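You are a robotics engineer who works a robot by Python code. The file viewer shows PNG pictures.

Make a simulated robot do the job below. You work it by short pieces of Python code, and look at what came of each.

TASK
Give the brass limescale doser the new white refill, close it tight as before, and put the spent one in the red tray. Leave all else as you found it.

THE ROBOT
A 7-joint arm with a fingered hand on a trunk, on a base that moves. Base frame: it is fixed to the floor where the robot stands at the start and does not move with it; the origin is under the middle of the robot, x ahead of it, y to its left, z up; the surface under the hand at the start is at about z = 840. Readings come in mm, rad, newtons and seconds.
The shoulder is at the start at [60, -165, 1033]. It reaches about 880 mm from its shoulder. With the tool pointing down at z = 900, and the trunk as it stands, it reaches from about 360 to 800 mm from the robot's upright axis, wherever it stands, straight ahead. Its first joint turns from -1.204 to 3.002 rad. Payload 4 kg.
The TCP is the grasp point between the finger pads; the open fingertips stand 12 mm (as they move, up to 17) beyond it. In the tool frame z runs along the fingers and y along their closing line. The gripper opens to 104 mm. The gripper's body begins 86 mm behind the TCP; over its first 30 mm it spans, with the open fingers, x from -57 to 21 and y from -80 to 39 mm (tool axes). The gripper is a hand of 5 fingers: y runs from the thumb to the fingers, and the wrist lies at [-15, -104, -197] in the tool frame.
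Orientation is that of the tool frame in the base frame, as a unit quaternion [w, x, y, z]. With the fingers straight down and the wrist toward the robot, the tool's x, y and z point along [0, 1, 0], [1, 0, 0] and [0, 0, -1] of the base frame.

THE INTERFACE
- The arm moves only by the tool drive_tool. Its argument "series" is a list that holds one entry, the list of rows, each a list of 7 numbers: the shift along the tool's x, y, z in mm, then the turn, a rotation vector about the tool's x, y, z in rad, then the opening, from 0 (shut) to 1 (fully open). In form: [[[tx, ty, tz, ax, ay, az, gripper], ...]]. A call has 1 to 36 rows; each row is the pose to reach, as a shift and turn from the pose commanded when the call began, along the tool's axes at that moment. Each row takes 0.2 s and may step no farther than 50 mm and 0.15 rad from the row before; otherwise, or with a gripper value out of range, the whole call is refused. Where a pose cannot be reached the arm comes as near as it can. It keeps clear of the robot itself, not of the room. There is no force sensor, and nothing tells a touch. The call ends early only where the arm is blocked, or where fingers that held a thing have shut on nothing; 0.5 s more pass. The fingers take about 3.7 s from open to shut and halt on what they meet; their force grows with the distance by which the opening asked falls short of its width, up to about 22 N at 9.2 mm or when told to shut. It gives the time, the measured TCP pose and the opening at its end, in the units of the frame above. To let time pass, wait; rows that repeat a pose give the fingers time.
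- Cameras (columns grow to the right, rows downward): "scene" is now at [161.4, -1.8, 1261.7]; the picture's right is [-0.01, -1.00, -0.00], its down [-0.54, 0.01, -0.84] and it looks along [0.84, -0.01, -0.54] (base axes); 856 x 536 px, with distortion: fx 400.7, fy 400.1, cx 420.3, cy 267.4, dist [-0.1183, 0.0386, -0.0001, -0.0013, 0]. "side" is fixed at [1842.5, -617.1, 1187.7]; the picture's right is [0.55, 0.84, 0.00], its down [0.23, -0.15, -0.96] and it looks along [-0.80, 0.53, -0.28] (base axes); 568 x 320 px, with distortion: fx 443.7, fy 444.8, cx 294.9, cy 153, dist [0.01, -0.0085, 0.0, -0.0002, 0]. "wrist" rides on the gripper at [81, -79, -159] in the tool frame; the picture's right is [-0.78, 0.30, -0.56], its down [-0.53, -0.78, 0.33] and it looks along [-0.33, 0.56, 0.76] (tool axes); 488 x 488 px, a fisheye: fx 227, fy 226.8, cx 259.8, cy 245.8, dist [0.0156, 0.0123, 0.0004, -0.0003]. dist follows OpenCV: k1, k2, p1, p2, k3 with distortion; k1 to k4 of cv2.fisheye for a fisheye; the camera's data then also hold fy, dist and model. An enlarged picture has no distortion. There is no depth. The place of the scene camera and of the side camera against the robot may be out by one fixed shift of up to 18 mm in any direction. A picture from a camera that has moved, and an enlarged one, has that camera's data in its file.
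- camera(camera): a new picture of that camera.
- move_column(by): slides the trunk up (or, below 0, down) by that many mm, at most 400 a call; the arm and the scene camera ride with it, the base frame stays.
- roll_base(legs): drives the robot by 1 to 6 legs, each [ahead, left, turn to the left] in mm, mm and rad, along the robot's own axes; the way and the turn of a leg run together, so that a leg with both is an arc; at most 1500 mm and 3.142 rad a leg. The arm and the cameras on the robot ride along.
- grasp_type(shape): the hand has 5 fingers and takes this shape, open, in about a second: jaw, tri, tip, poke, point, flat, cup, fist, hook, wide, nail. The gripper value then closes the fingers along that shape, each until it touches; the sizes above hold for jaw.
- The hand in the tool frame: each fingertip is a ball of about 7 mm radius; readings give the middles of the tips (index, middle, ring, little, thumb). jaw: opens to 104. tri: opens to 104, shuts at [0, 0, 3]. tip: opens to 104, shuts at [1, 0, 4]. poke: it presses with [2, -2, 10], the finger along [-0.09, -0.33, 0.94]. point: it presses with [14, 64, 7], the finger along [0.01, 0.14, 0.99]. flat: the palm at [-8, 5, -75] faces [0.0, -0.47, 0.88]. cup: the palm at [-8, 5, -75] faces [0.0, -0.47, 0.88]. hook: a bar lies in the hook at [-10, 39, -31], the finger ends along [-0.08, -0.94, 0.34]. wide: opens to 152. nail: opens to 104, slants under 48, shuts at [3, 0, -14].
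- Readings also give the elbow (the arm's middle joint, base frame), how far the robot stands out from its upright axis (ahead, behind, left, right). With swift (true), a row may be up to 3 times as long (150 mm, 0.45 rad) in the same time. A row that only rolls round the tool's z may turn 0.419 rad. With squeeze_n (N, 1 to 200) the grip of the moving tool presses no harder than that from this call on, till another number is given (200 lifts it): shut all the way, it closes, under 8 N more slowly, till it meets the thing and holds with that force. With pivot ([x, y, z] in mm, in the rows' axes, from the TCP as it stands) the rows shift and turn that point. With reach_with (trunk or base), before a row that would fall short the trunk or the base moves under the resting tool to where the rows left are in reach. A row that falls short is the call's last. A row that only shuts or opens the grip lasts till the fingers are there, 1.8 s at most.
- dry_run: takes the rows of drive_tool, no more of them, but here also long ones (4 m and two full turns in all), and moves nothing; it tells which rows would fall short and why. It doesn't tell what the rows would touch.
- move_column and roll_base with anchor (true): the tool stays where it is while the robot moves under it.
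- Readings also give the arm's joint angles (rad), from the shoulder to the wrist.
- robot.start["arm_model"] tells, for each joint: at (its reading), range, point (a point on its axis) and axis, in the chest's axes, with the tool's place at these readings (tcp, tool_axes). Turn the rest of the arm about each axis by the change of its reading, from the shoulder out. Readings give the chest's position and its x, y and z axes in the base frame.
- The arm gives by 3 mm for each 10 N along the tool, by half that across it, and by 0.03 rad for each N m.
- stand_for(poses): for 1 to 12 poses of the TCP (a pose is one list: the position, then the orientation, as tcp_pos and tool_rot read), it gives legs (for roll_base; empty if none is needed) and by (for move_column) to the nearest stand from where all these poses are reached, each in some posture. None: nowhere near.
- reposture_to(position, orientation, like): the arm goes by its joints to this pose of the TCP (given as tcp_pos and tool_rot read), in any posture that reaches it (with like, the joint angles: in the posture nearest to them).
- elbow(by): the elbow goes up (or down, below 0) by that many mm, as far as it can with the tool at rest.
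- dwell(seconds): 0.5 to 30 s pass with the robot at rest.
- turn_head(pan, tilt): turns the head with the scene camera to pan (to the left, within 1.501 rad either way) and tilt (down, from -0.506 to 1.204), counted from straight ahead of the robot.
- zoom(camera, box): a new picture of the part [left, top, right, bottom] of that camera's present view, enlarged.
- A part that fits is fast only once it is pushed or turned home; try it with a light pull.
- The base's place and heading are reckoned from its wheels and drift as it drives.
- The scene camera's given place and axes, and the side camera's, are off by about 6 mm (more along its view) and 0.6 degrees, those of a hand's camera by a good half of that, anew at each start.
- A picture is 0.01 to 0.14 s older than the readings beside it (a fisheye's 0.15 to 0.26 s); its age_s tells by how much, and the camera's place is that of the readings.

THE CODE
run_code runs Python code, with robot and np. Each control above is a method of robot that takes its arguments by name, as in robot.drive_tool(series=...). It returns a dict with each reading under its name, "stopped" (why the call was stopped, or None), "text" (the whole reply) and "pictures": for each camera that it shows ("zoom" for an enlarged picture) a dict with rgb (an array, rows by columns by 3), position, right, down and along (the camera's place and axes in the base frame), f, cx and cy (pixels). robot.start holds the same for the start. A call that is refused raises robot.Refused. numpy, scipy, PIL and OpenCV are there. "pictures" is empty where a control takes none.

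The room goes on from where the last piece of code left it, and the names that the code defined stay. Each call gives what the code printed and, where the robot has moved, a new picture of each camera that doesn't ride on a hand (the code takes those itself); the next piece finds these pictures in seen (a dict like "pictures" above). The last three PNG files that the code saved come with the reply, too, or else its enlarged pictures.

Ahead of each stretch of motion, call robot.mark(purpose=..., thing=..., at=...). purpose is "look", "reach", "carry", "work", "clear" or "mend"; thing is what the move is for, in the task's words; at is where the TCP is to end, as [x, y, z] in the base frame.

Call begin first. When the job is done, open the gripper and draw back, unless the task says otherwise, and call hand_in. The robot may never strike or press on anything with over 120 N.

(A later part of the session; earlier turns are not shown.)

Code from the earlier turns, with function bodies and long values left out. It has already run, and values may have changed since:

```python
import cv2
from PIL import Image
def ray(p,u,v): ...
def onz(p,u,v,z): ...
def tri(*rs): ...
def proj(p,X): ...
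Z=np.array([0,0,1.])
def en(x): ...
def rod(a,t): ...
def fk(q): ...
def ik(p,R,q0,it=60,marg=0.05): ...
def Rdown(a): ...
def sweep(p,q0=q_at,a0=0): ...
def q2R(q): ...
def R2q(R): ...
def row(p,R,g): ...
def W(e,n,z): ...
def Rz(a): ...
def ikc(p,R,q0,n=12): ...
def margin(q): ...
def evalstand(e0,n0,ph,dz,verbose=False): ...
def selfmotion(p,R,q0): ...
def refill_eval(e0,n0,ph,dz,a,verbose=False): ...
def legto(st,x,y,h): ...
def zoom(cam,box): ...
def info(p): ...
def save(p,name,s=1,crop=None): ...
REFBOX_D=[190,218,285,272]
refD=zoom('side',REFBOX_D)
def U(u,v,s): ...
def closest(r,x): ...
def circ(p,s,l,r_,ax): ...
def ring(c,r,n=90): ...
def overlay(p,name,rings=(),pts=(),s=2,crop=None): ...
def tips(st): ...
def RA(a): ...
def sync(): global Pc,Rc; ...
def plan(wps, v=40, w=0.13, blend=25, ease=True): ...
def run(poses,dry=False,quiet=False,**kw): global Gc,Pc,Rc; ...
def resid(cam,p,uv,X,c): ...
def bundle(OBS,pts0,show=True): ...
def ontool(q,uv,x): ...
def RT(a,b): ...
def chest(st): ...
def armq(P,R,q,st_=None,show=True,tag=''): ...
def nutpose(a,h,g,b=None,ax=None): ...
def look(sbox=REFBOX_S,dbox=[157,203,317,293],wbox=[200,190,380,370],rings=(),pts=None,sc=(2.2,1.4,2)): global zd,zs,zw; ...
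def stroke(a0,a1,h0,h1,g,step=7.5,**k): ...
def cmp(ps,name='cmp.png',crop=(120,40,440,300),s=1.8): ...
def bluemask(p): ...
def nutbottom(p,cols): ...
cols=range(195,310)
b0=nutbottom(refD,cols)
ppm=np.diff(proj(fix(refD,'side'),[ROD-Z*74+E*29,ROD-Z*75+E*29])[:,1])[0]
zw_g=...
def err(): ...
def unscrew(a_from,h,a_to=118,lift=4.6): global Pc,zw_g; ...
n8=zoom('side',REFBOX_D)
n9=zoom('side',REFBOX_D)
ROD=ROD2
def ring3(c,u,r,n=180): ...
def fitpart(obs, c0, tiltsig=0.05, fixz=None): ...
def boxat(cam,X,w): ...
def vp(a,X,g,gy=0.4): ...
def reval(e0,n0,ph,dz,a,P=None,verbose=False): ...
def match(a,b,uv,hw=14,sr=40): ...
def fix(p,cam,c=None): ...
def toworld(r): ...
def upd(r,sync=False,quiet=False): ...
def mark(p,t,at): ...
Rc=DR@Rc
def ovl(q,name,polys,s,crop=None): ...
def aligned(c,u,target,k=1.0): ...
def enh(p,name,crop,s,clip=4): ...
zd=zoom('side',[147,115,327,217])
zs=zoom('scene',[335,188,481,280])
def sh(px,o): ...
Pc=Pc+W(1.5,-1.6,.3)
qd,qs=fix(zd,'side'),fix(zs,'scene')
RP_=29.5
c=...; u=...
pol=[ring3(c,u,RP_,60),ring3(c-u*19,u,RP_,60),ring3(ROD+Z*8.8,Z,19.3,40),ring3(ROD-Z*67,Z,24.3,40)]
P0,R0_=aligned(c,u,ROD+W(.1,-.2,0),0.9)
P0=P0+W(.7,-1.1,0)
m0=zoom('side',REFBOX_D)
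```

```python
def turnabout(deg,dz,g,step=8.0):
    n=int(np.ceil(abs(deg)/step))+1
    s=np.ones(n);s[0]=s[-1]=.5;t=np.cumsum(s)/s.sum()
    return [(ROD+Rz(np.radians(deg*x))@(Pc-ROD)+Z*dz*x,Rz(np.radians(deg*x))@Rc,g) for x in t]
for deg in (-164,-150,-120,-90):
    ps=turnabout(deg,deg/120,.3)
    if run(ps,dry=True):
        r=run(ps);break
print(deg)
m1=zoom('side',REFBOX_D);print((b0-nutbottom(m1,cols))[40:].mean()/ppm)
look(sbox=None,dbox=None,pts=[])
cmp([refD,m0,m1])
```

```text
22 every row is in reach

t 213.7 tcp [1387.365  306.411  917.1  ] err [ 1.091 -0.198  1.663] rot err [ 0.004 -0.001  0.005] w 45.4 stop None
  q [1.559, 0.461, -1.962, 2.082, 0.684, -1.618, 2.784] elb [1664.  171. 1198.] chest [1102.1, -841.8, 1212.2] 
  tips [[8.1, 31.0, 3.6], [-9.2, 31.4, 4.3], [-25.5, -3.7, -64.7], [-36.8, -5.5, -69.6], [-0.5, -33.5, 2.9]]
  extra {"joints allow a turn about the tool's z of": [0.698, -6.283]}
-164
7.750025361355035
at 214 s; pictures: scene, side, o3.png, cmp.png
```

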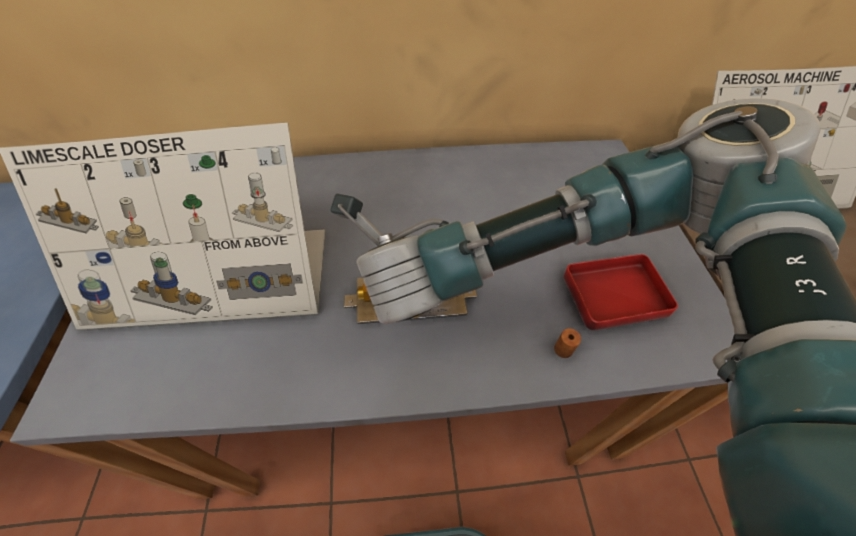

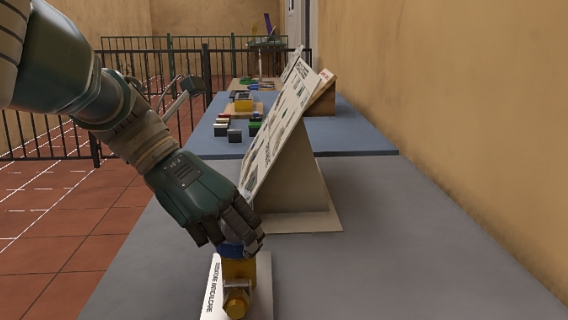

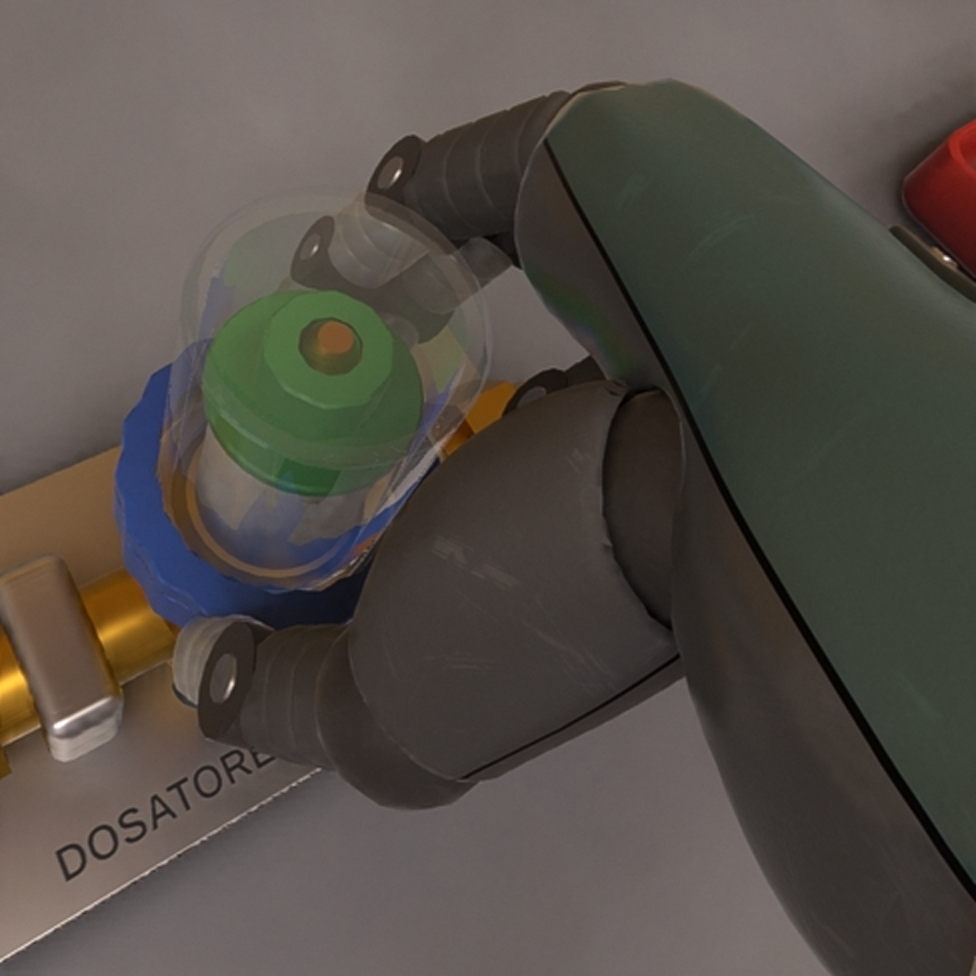

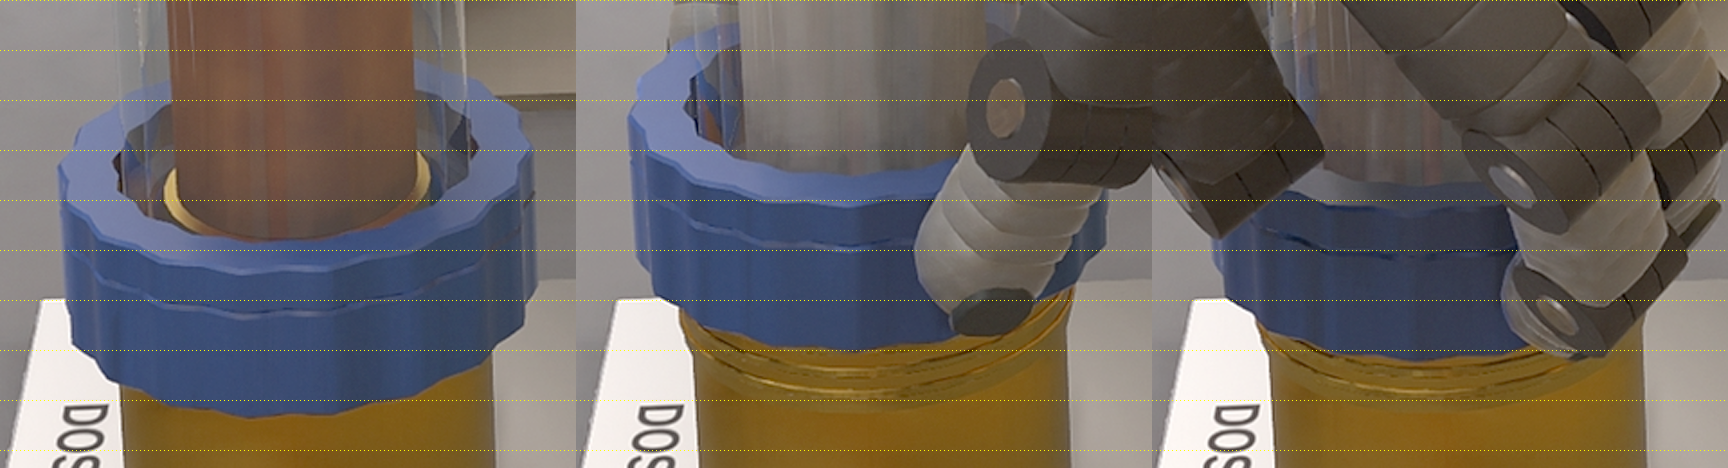

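```python
def rise():
    global mlast
    mlast=zoom('side',REFBOX_D);return float((b0-nutbottom(mlast,cols)).mean()/ppm)
def screw(rs,a_to=-50,b0_=33,a_from=-50):
    global Pc,zw_g
    h=-63.8+rs
    bk=stroke(a_from,118,h,h,.7,step=8.1)
    if b0_!=33:
        n=len(bk);s=np.ones(n);s[0]=s[-1]=.5;t=np.cumsum(s)/s.sum()
        bk=[nutpose(a_from+(118-a_from)*x,h+1.5*max(0,1-2*x),.7,b=b0_+(33-b0_)*min(1,2*x)) for x in t]
    back=[(Pc,Rc,0.70)]+bk
    if not run(back,dry=True): return False
    r=run(back)
    if r['stopped']: return False
    e=err()-W(-.3,0,.5);Pc=Pc+e*(0.6 if np.linalg.norm(e)>2.2 else 0.3)
    ps=[nutpose(118,h,0.62),nutpose(118,h,0.3)]+stroke(118,a_to,h,h-(118-a_to)/120,0.3,step=8.3)
    if not run(ps,dry=True): return False
    return not run(ps)['stopped']
rs=rise();print(rs)
for k in range(2):
    ok=screw(rs,b0_=25 if k==0 else 33)
    r2=rise();print('rise',r2)
    if not ok or abs(rs-1.39-r2)>.35: break
    rs=r2
look(sbox=None,dbox=None,pts=[])
cmp([refD,m1,mlast])
```

```text
7.673386614867777
23 every row is in reach

t 219.8 tcp [1385.594  310.34   916.9  ] err [ 0.483  1.216 -0.07 ] rot err [-0.     0.003 -0.001] w 72.9 stop None
  q [1.538, 0.126, -2.119, 0.74, -0.485, 1.686, 1.724] elb [1555.  196. 1189.] chest [1102.1, -840.1, 1212.1] 
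  tips [[8.7, 44.0, 4.0], [-8.5, 43.7, 4.0], [-25.3, -7.1, -55.2], [-36.3, -7.8, -61.4], [-0.2, -45.1, 3.0]]
  extra {"joints allow a turn about the tool's z of": [1.222, -0.175]}
24 every row is in reach

t 225.7 tcp [1386.024  306.371  915.4  ] err [-0.218 -0.009 -0.17 ] rot err [-0.003 -0.    -0.001] w 45.5 stop None
  q [1.447, 0.522, -1.916, 2.133, 0.478, -1.637, 2.836] elb [1681.  160. 1168.] chest [1101.4, -841.2, 1211.6] 
  tips [[9.4, 31.6, 3.4], [-8.2, 32.4, 3.7], [-25.4, -5.3, -64.6], [-37.0, -5.9, -69.9], [1.0, -32.3, 3.1]]
  extra {"joints allow a turn about the tool's z of": [0.698, -2.094]}
rise 6.226083646493154
23 every row is in reach

t 231.6 tcp [1383.074  309.326  915.9  ] err [-2.038  0.202  0.377] rot err [-0.001  0.    -0.004] w 74.3 stop None
  q [1.525, 0.129, -2.089, 0.738, -0.51, 1.689, 1.738] elb [1552.  194. 1186.] chest [1101.6, -840.7, 1212.2] 
  tips [[9.9, 42.8, 3.5], [-9.1, 43.5, 4.4], [-25.3, -7.1, -54.1], [-36.9, -7.8, -61.8], [-0.1, -44.4, 2.6]]
  extra {"joints allow a turn about the tool's z of": [1.222, -0.175]}
24 every row is in reach

t 237.8 tcp [1386.729  306.75   914.9  ] err [0.487 0.369 0.777] rot err [-0.001  0.    -0.002] w 45.5 stop None
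  q [1.464, 0.518, -1.939, 2.135, 0.485, -1.628, 2.855] elb [1678.  164. 1172.] chest [1102.6, -839.8, 1211.8] 
  tips [[9.0, 30.3, 4.5], [-8.5, 31.7, 3.7], [-25.2, -4.7, -65.8], [-37.5, -6.3, -71.0], [-0.8, -33.2, 3.2]]
  extra {"joints allow a turn about the tool's z of": [0.698, -2.094]}
rise 4.874371610106288
at 238 s; pictures: scene, side, o3.png, cmp.png
```

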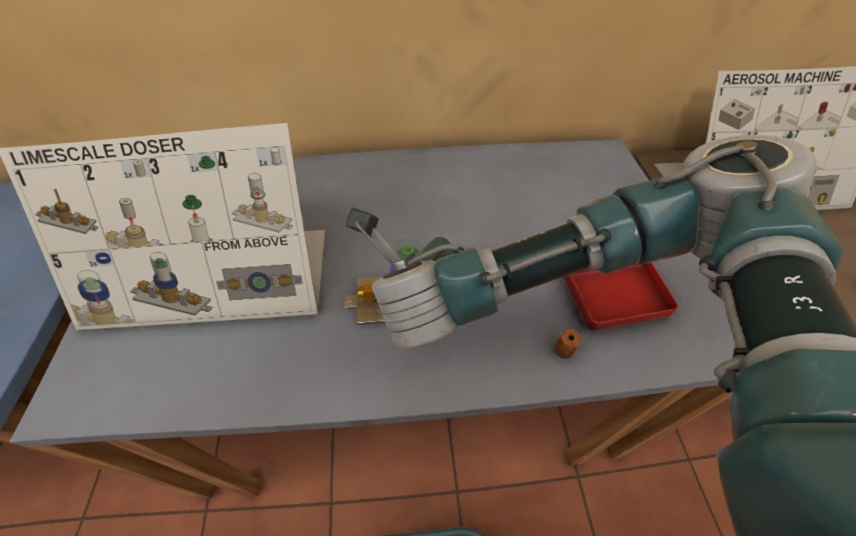

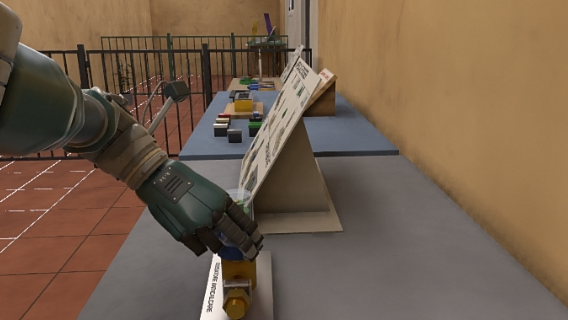

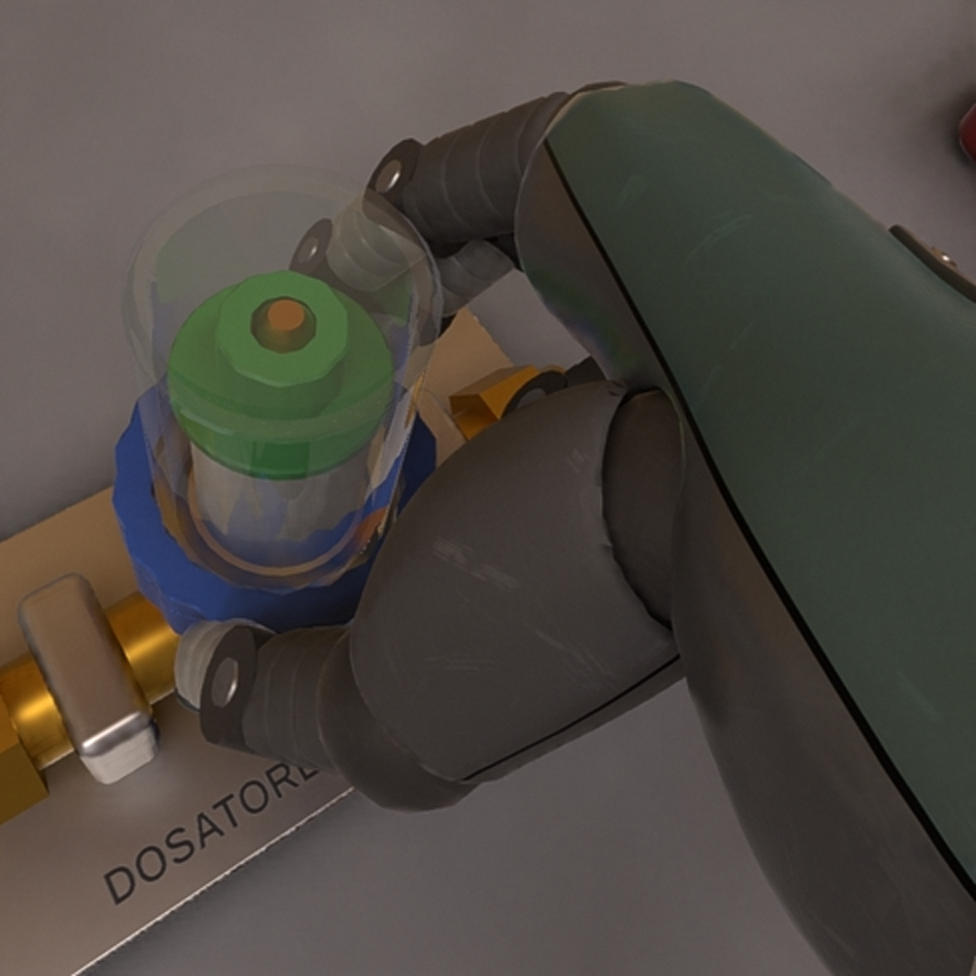

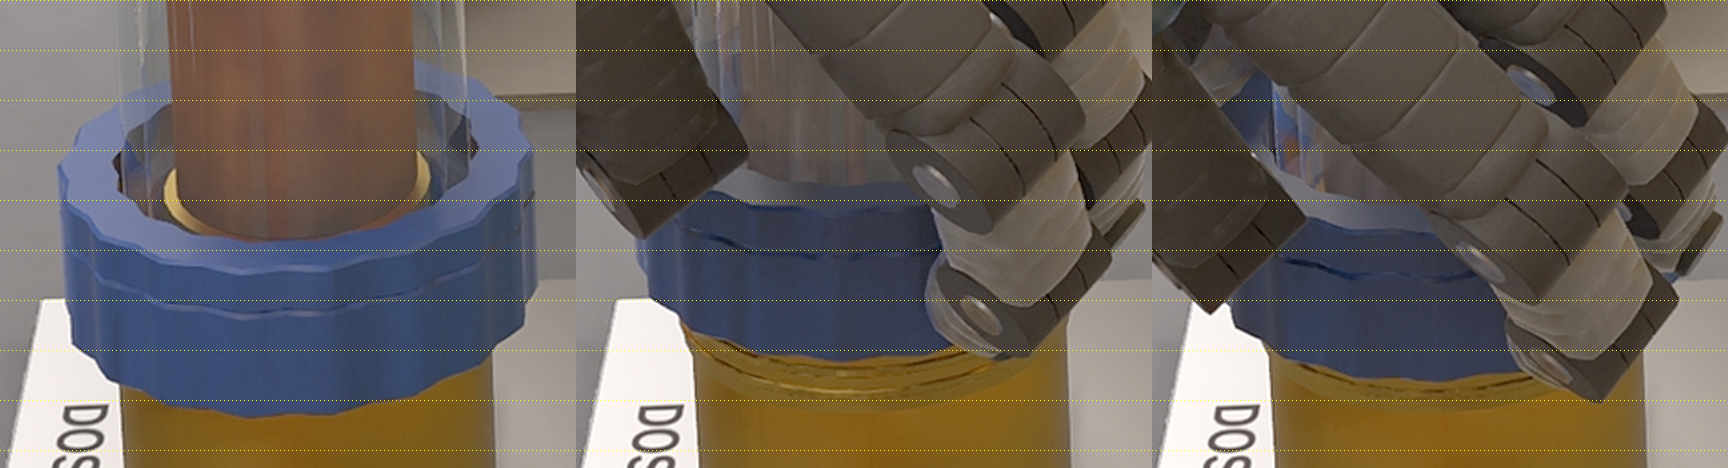

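```python
m2=mlast
for k in range(3):
    ok=screw(rs-.5)
    r2=rise();print('rise',r2)
    if not ok or abs(rs-1.39-r2)>.35: break
    rs=r2
look(sbox=None,dbox=None,pts=[])
cmp([refD,m2,mlast])
```

```text
23 every row is in reach

t 243.7 tcp [1385.356  309.304  913.5  ] err [ 0.245  0.18  -0.171] rot err [-0.002  0.003 -0.004] w 75.0 stop None
  q [1.538, 0.122, -2.133, 0.735, -0.471, 1.682, 1.721] elb [1553.  197. 1188.] chest [1102.5, -840.7, 1211.5] 
  tips [[8.1, 44.0, 4.1], [-8.9, 44.2, 4.4], [-24.4, -6.9, -54.8], [-35.9, -9.0, -62.1], [-0.1, -45.4, 3.7]]
  extra {"joints allow a turn about the tool's z of": [1.222, -0.175]}
24 every row is in reach

t 249.8 tcp [1387.202  305.869  911.6  ] err [ 0.96  -0.511 -0.671] rot err [-0.002 -0.006 -0.002] w 46.2 stop None
  q [1.445, 0.518, -1.923, 2.129, 0.476, -1.637, 2.841] elb [1681.  161. 1166.] chest [1102.4, -840.9, 1211.9] 
  tips [[7.8, 32.1, 3.8], [-9.3, 32.5, 3.9], [-24.5, -3.6, -65.7], [-37.5, -5.7, -71.3], [0.3, -33.0, 2.9]]
  extra {"joints allow a turn about the tool's z of": [0.698, -2.094]}
rise 3.478035444401346
23 every row is in reach

t 255.7 tcp [1385.796  309.541  913.9  ] err [0.685 0.416 1.625] rot err [-0.007  0.005  0.001] w 74.7 stop None
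  q [1.538, 0.113, -2.159, 0.724, -0.449, 1.682, 1.705] elb [1553.  195. 1189.] chest [1101.8, -841.0, 1213.2] 
  tips [[9.5, 43.6, 3.7], [-9.1, 42.2, 2.7], [-25.0, -6.6, -55.6], [-37.4, -8.2, -61.8], [0.2, -45.4, 3.0]]
  extra {"joints allow a turn about the tool's z of": [1.222, -0.175]}
24 every row is in reach

t 261.9 tcp [1386.851  307.156  910.6  ] err [ 0.609  0.776 -0.275] rot err [ 0.004 -0.005 -0.004] w 45.8 stop None
  q [1.447, 0.51, -1.936, 2.122, 0.471, -1.635, 2.852] elb [1678.  163. 1169.] chest [1102.5, -841.1, 1213.1] 
  tips [[7.6, 31.6, 4.1], [-8.3, 31.8, 4.1], [-24.6, -4.3, -65.9], [-37.3, -5.2, -69.7], [0.0, -32.9, 3.5]]
  extra {"joints allow a turn about the tool's z of": [0.698, -2.094]}
rise 2.4457241897936637
at 262 s; pictures: scene, side, o3.png, cmp.png
```

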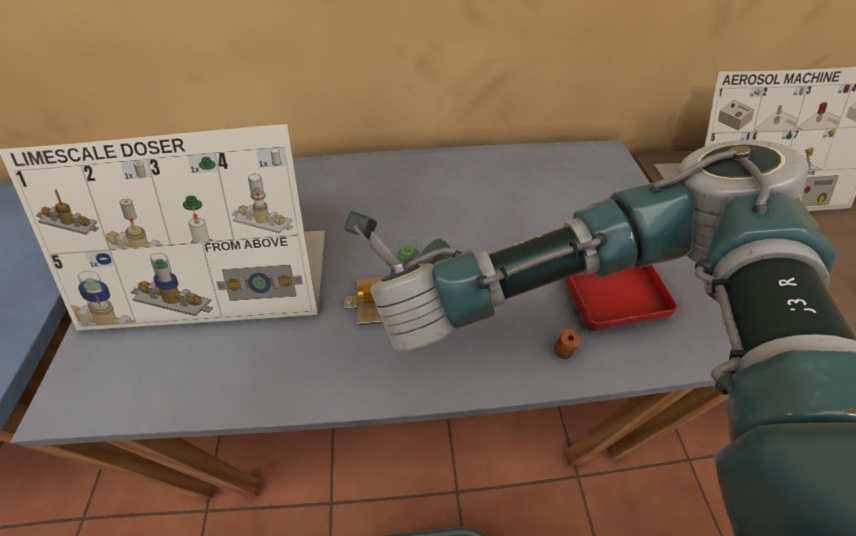

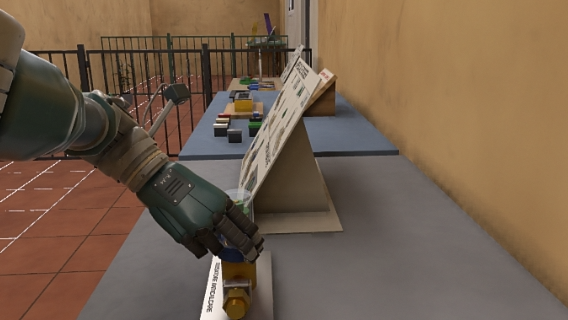

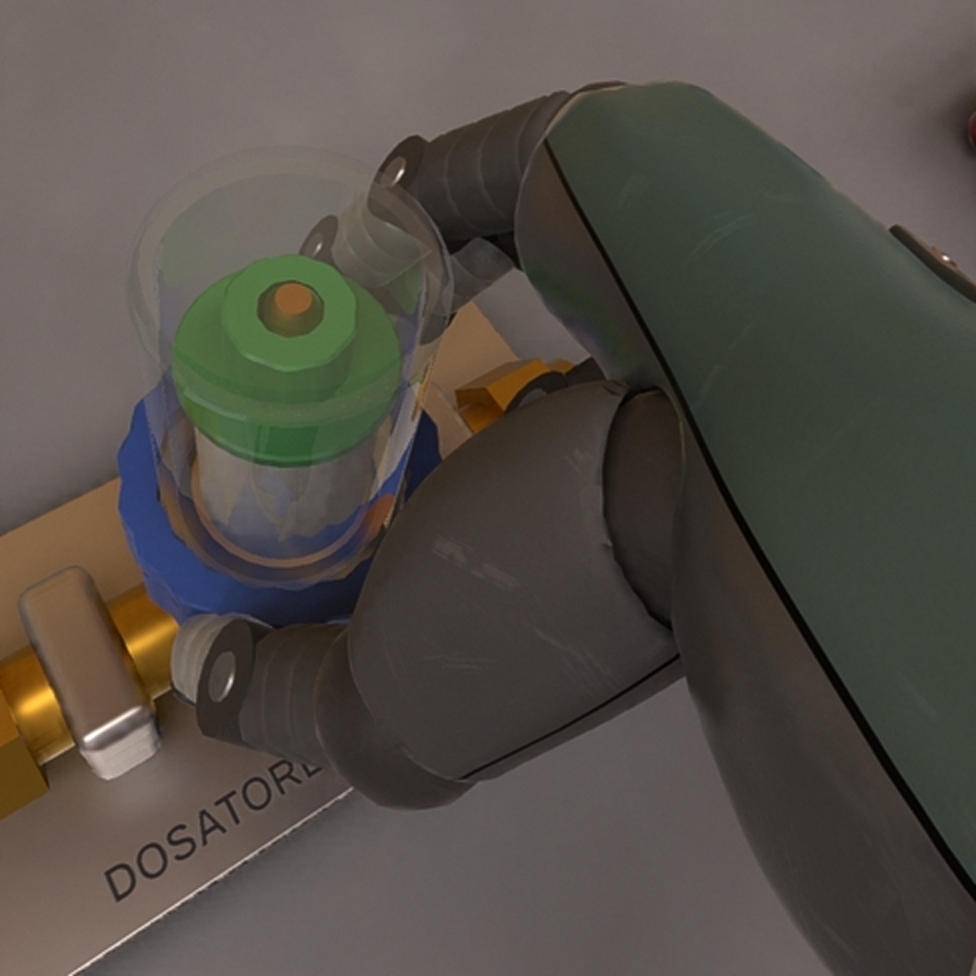

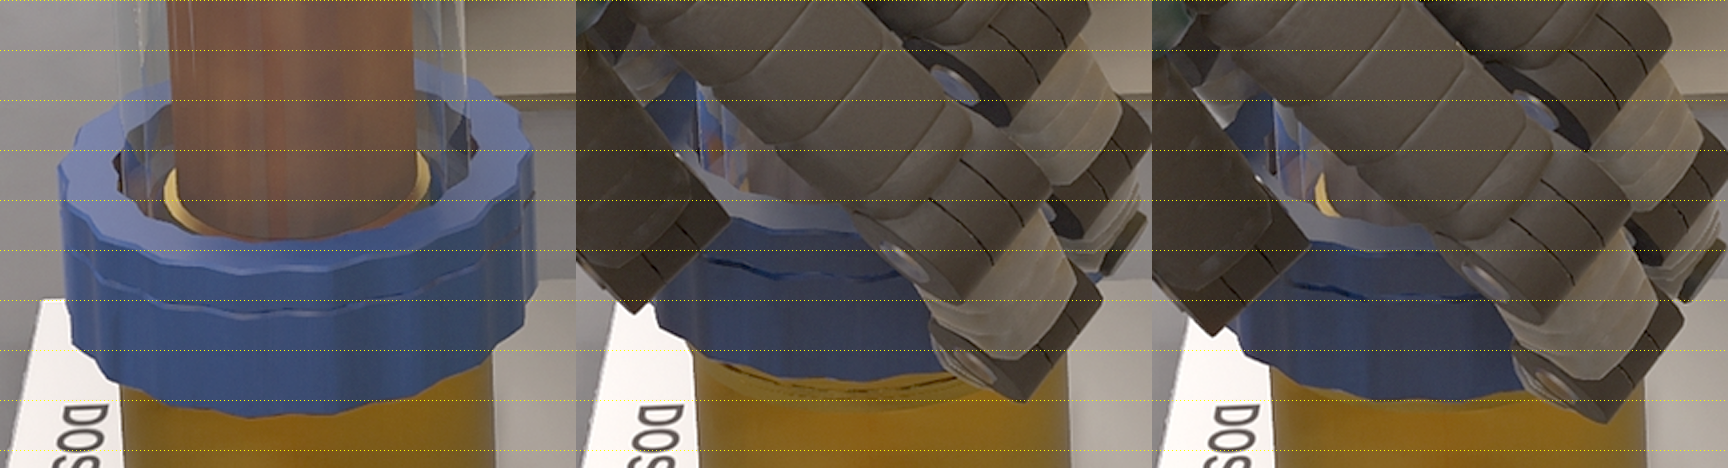

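```python
def rise():
    global mlast
    mlast=zoom('side',REFBOX_D);return float((b0-nutbottom(mlast,cols))[:100].mean()/ppm)
rs=rise();print(rs);m3=mlast
if abs(rs-2.09)<.2:
    ok=screw(rs-.3);rs=rise();print(rs)
cmp([refD,m3,mlast])
```

```text
2.244358299665378
23 every row is in reach

t 267.8 tcp [1383.101  309.909  911.5  ] err [-2.01   0.784  0.259] rot err [-0.003  0.008 -0.001] w 73.7 stop None
  q [1.539, 0.113, -2.159, 0.728, -0.445, 1.679, 1.705] elb [1550.  198. 1187.] chest [1102.8, -840.1, 1210.7] 
  tips [[9.5, 43.2, 4.2], [-9.5, 44.5, 4.2], [-25.6, -6.1, -55.2], [-36.9, -7.6, -62.3], [-0.5, -45.4, 2.7]]
  extra {"joints allow a turn about the tool's z of": [1.222, -0.175]}
24 every row is in reach

t 273.6 tcp [1386.613  306.12   908.7  ] err [ 0.371 -0.26  -1.141] rot err [ 0.002 -0.003 -0.004] w 45.4 stop None
  q [1.456, 0.513, -1.943, 2.129, 0.476, -1.628, 2.861] elb [1677.  160. 1168.] chest [1102.2, -842.7, 1211.9] 
  tips [[8.9, 32.7, 4.5], [-8.4, 33.5, 3.8], [-24.7, -3.6, -65.9], [-36.9, -5.6, -70.6], [-0.4, -31.6, 3.3]]
  extra {"joints allow a turn about the tool's z of": [0.698, -2.094]}
0.6738892309698509
at 274 s; pictures: scene, side, cmp.png
```

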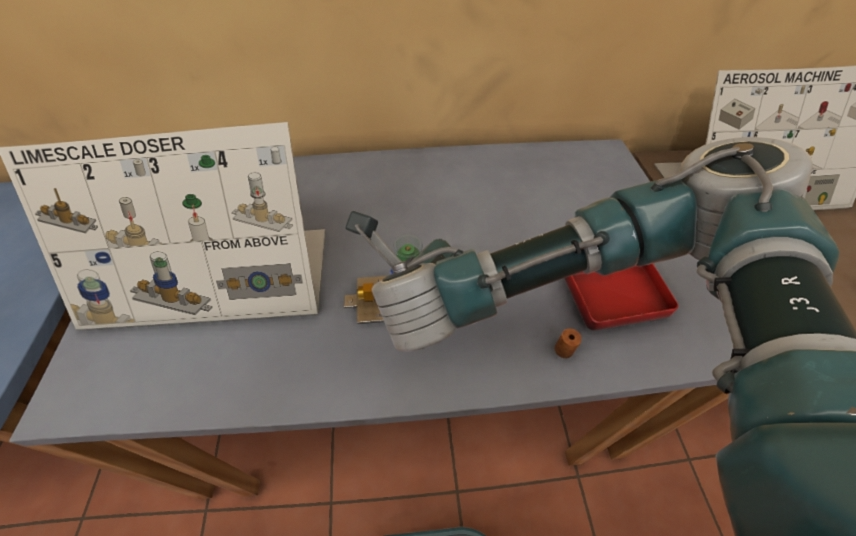

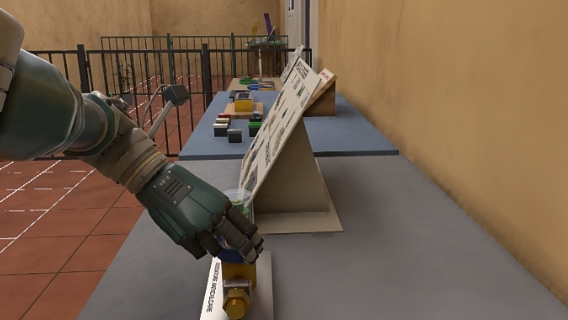

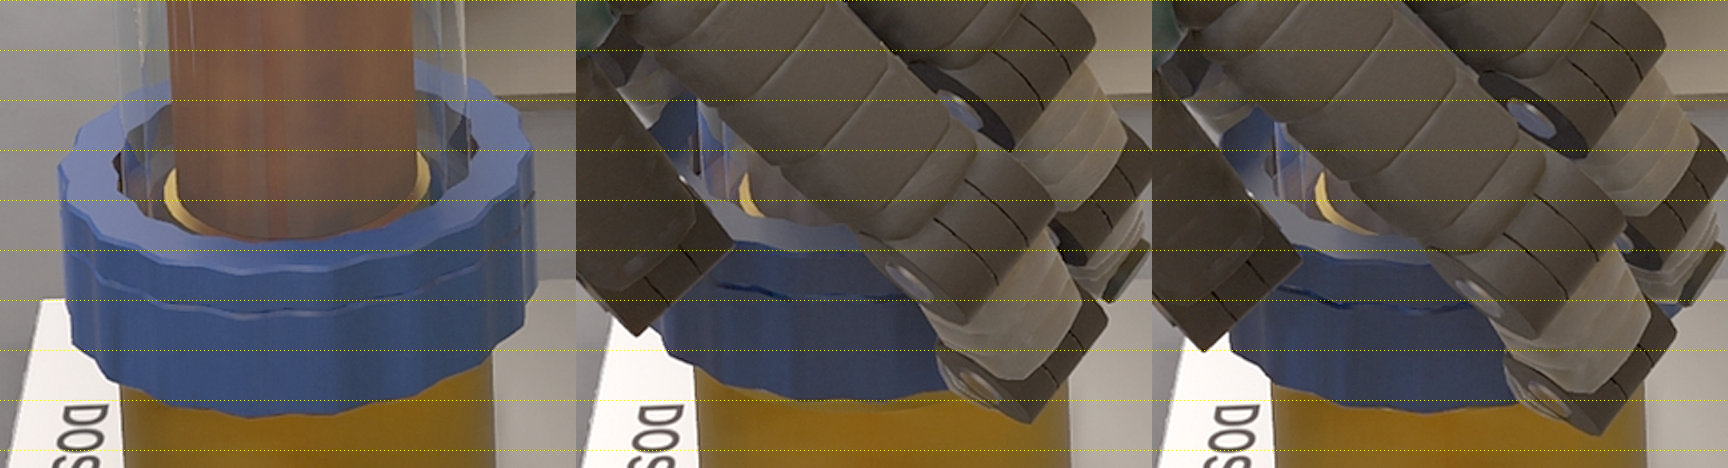

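```python
h=-63.2
r=run([(Pc,Rc,0.70)]+stroke(-50,70,h,h,.7,step=8.1)+[nutpose(70,h,.3)])
zw_t0=zoom('wrist',[200,190,380,370])
r=run(stroke(70,-8,h,h-.65,.3,step=7.5))
print(rise());t1=mlast
zw_t1=zoom('wrist',[200,190,380,370])
cmp([zw_t0,zw_t1],'cmp2.png',crop=(40,90,250,380),s=3.4)
cmp([refD,t1],s=2.6)
```

```text
t 279.6 tcp [1386.445  307.279  909.8  ] err [ 0.13  -1.686 -0.097] rot err [-0.003  0.006  0.   ] w 47.6 stop None
  q [1.761, 0.45, -2.398, 1.328, -0.058, 0.888, 2.063] elb [1663.  168. 1260.] chest [1102.4, -841.3, 1213.2] 
  tips [[8.9, 32.7, 4.5], [-8.4, 33.5, 3.8], [-25.4, -7.7, -59.9], [-35.6, -7.9, -66.3], [-0.5, -32.6, 2.8]]
  extra {"joints allow a turn about the tool's z of": [0.698, -1.222]}
t 282.4 tcp [1386.959  306.533  908.8  ] err [ 0.021 -0.66  -0.447] rot err [ 0.004  0.005 -0.003] w 46.2 stop None
  q [1.751, 0.724, -2.288, 2.114, 0.272, -0.737, 2.501] elb [1744.  123. 1245.] chest [1101.8, -841.9, 1211.5] 
  tips [[8.9, 32.7, 4.5], [-8.4, 33.5, 3.8], [-24.9, -4.2, -65.9], [-36.6, -6.3, -69.9], [-0.5, -32.6, 2.8]]
  extra {"joints allow a turn about the tool's z of": [2.618, -6.283]}
Traceback (most recent call last):
  File "code77", line 6, in <module>
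    print(rise());t1=mlast
          ~~~~^^
  File "code76", line 4, in rise
    mlast=zoom('side',REFBOX_D);return float((b0-nutbottom(mlast,cols))[:100].mean()/ppm)
                                                 ~~~~~~~~~^^^^^^^^^^^^
  File "code22", line 20, in nutbottom
    big=np.where(m[:,c]>0.15)[0].max()
ValueError: zero-size array to reduction operation maximum which has no identity
at 282 s; pictures: scene, side, 346_zoom.png, 348_zoom.png
```

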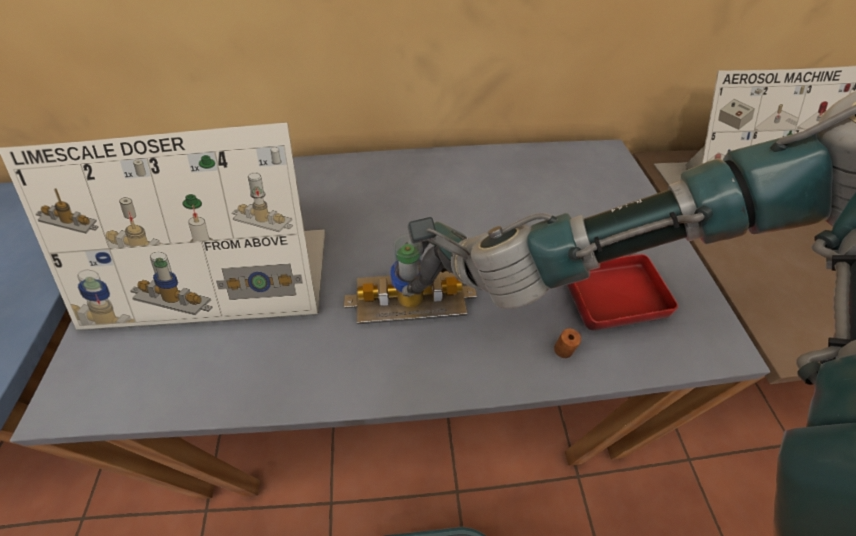

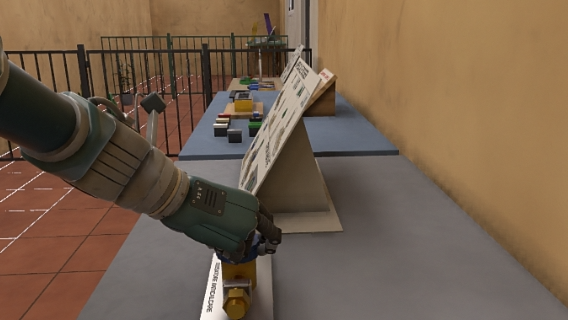

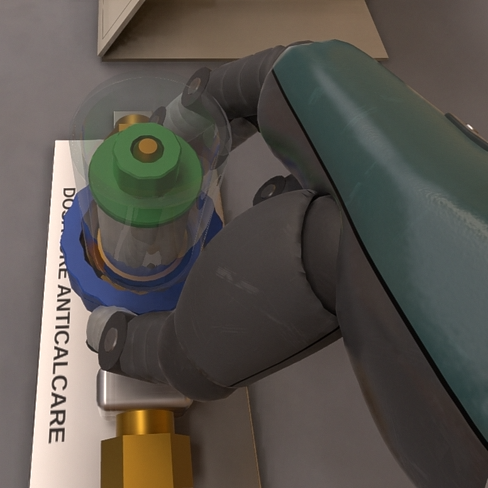

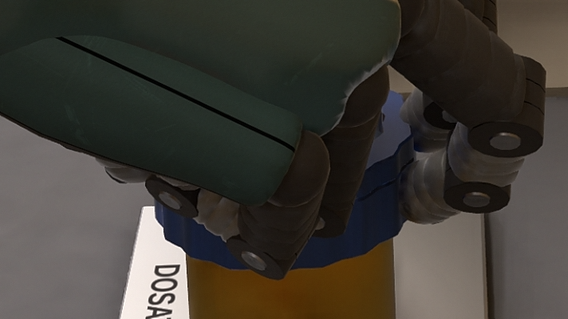

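```python
t1=mlast
zw_t1=zoom('wrist',[200,190,380,370])
cmp([zw_t0,zw_t1],'cmp2.png',crop=(40,130,250,380),s=3.8)
def edgeover(p,name,ref=refD):
    s=4;im=cv2.resize(p['rgb'],None,fx=s,fy=s,interpolation=cv2.INTER_CUBIC);im=(255*(im/255.)**.55).astype(np.uint8)
    m=cv2.resize(cv2.GaussianBlur(bluemask(ref),(0,0),.8),None,fx=s,fy=s,interpolation=cv2.INTER_CUBIC)>0.06
    cs,_=cv2.findContours(m.astype(np.uint8),cv2.RETR_EXTERNAL,cv2.CHAIN_APPROX_NONE)
    for x,y in max(cs,key=len)[::5,0]: im[y,x]=(255,255,0)
    Image.fromarray(im[400:1160,560:1760]).save(name)
edgeover(t1,'o1.png')
```

```text
at 282 s; pictures: cmp2.png, o1.png
```

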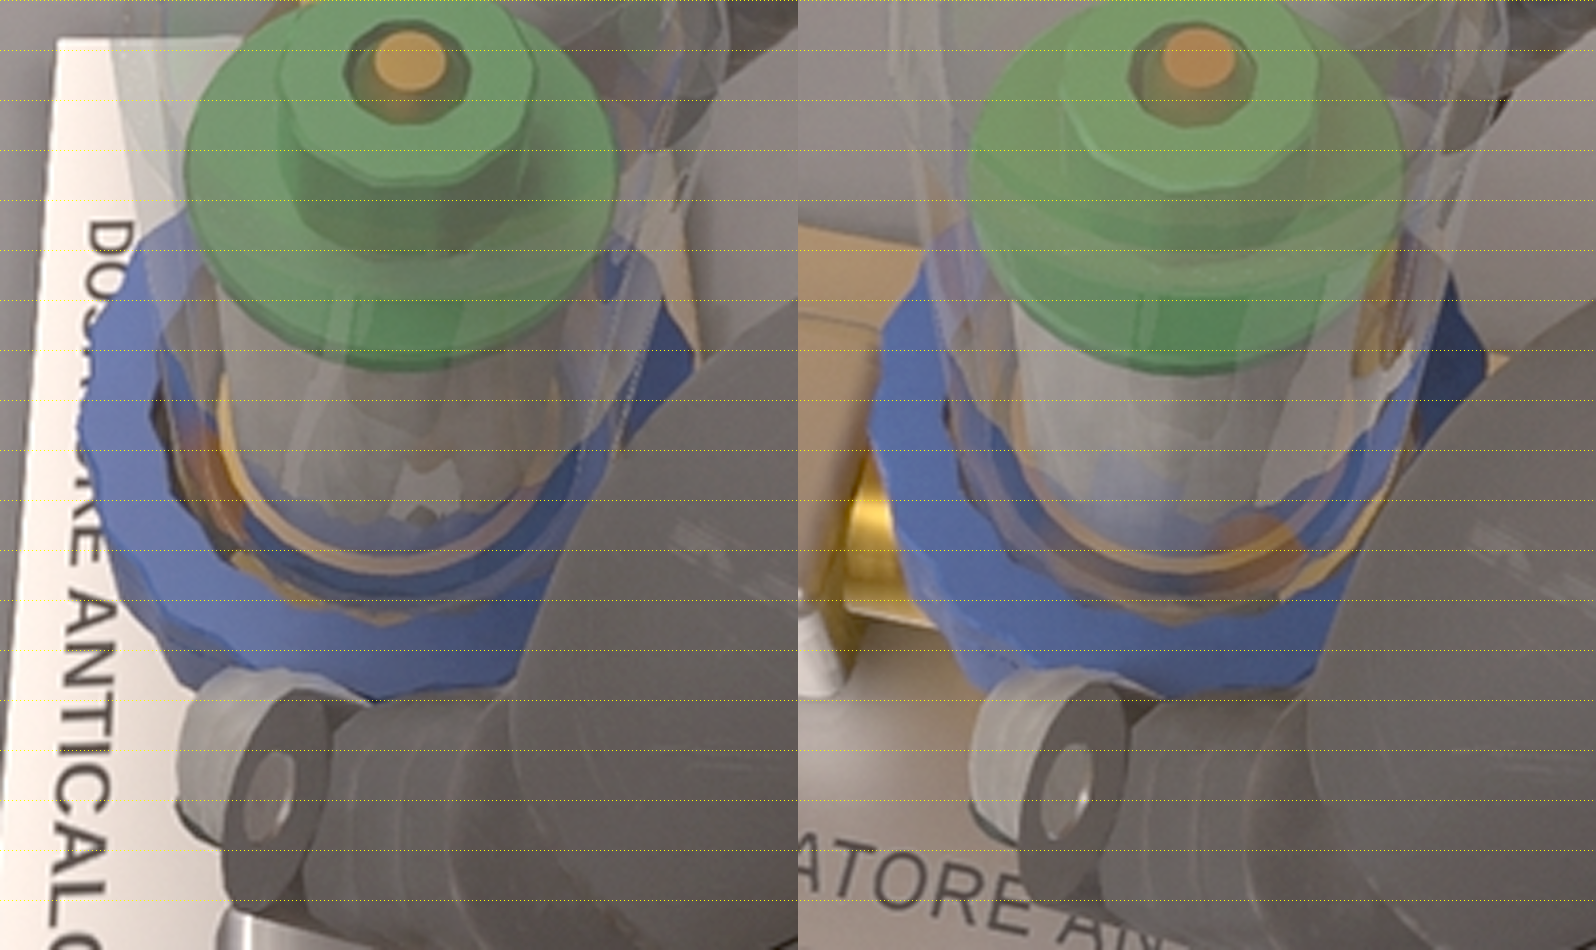

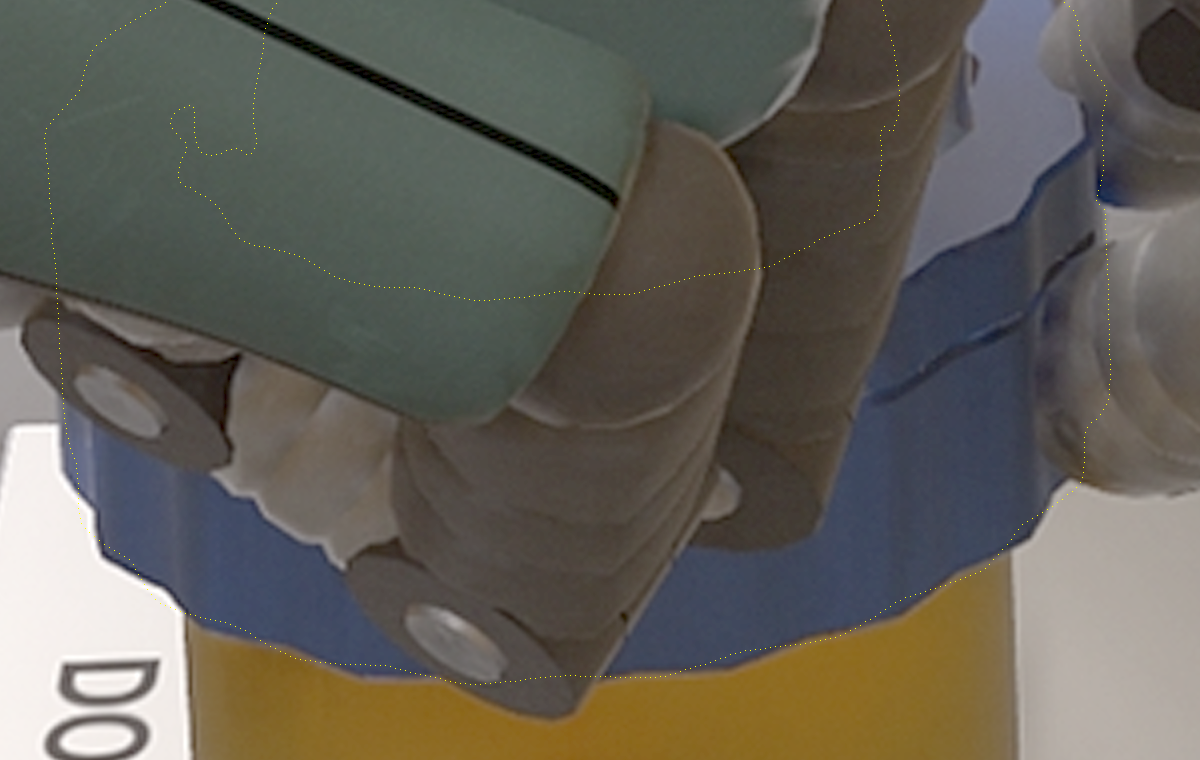

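```python
r=run([nutpose(a,h-.7,.3) for a in (-11,-15,-19,-22)])
t2=zoom('side',REFBOX_D);zw_t2=zoom('wrist',[200,190,380,370])
cmp([zw_t1,zw_t2],'cmp2.png',crop=(40,130,250,380),s=3.8)
edgeover(t2,'o1.png',t1)
```

```text
t 283.7 tcp [1386.654  306.256  908.9  ] err [-0.121 -0.612 -0.297] rot err [-0.001  0.004  0.001] w 46.1 stop None
  q [1.587, 0.717, -2.098, 2.162, 0.328, -1.068, 2.545] elb [1739.  127. 1208.] chest [1101.6, -842.3, 1212.3] 
  tips [[8.9, 32.7, 4.5], [-8.4, 33.5, 3.8], [-24.9, -4.2, -65.9], [-36.6, -6.3, -69.9], [-0.5, -32.6, 2.8]]
  extra {"joints allow a turn about the tool's z of": [1.571, -1.222]}
at 284 s; pictures: scene, side, cmp2.png, o1.png
```

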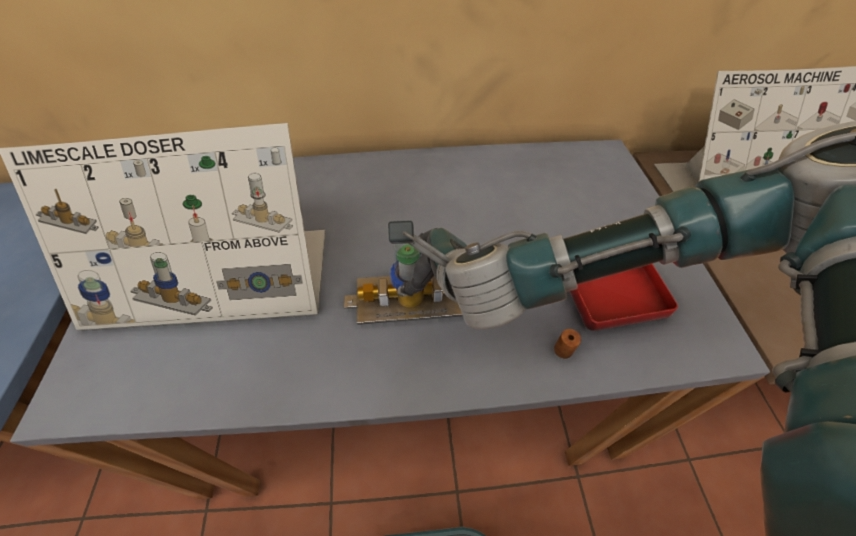

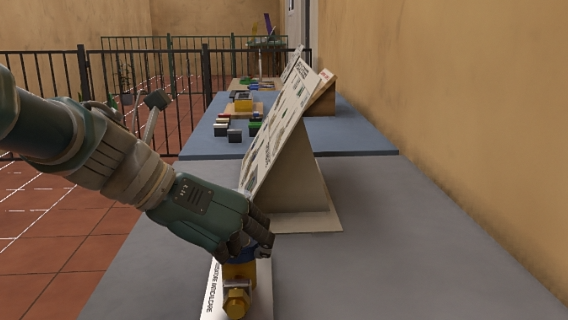

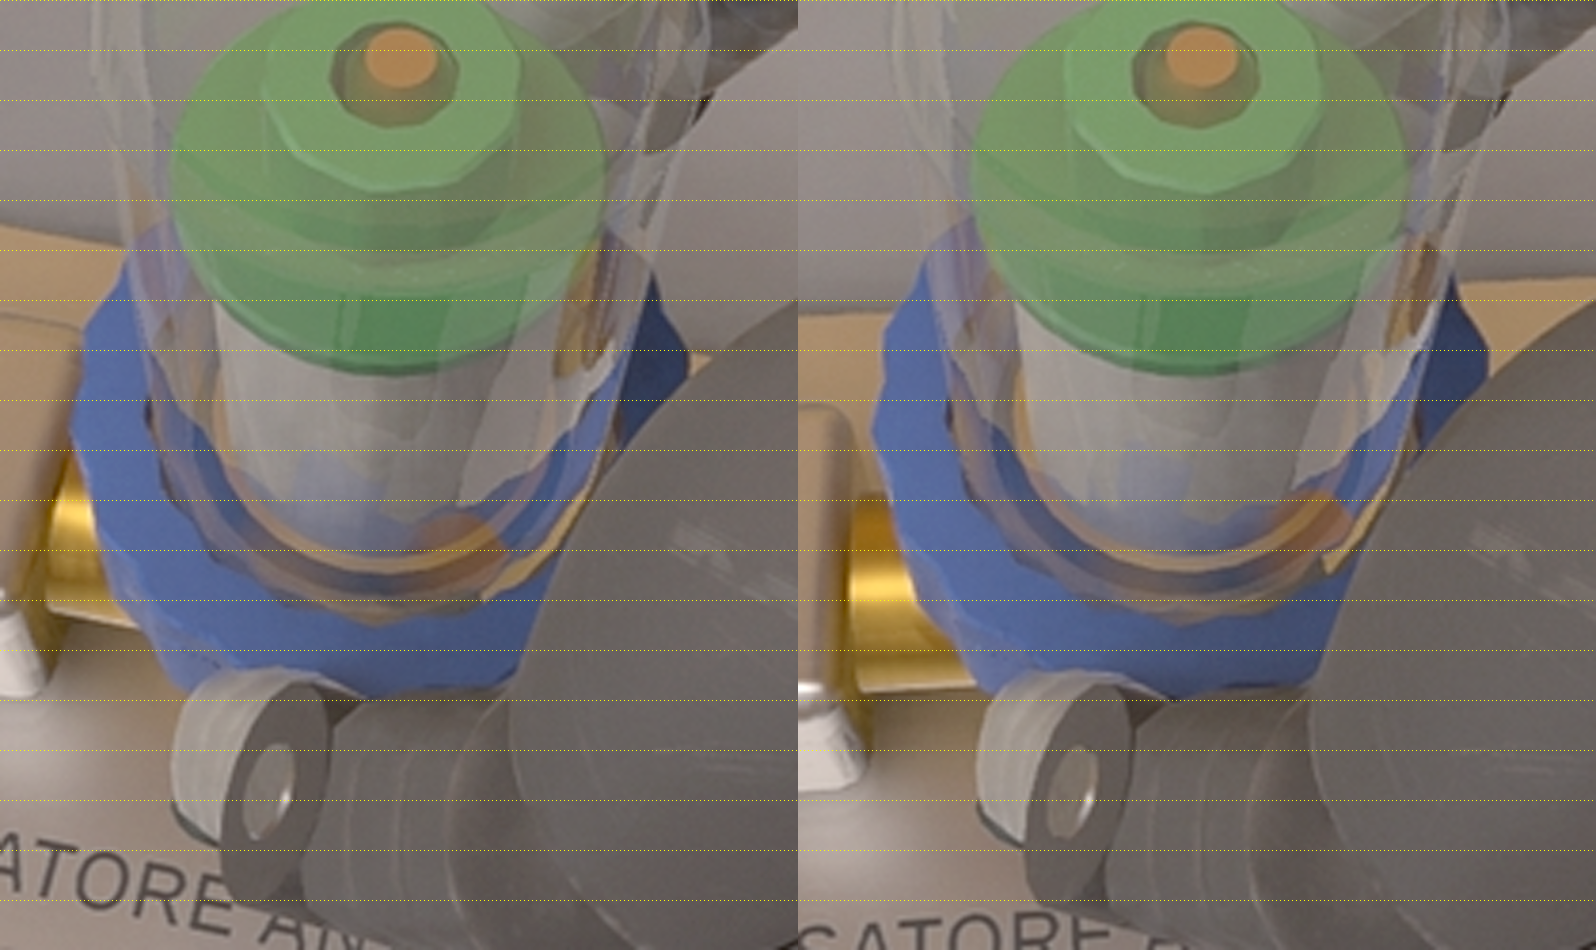

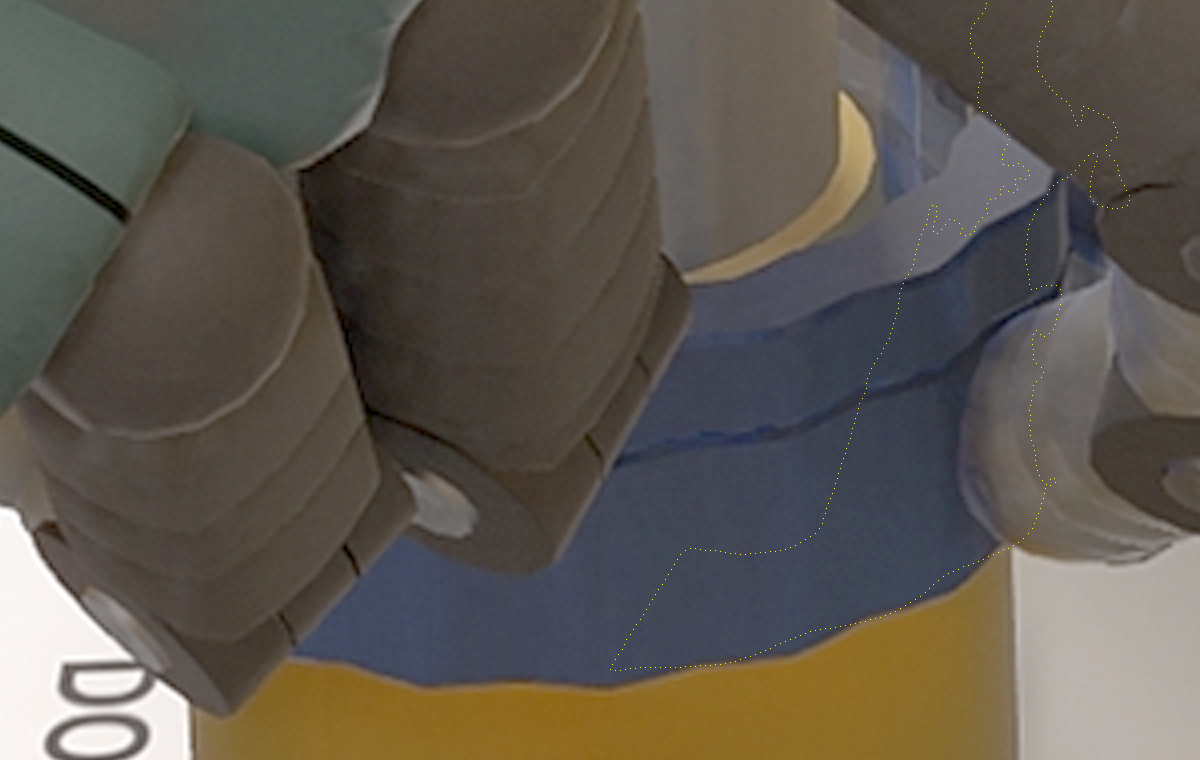

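```python
r=run([nutpose(a,h-.8,.3) for a in (-25,-29,-33,-36)])
t3=zoom('side',REFBOX_D);zw_t3=zoom('wrist',[200,190,380,370])
cmp([zw_t2,zw_t3],'cmp2.png',crop=(40,130,250,380),s=3.8)
edgeover(t3,'o1.png')
c2=range(225,335);print([(nutbottom(refD,c2)-nutbottom(p,c2)).mean()/ppm for p in (t2,t3)])
```

```text
t 285.0 tcp [1384.629  306.643  910.1  ] err [-1.91   0.052  1.003] rot err [-0.003  0.003  0.013] w 45.8 stop None
  q [1.477, 0.642, -1.972, 2.169, 0.377, -1.367, 2.656] elb [1720.  143. 1180.] chest [1101.5, -841.8, 1212.0] 
  tips [[10.2, 32.2, 4.2], [-7.8, 34.1, 4.5], [-24.9, -4.2, -65.9], [-36.6, -6.3, -69.9], [-1.9, -32.3, 3.1]]
  extra {"joints allow a turn about the tool's z of": [1.222, -1.571]}
[np.float64(-0.016854822361400484), np.float64(-0.19190117975140714)]
at 285 s; pictures: scene, side, cmp2.png, o1.png
```

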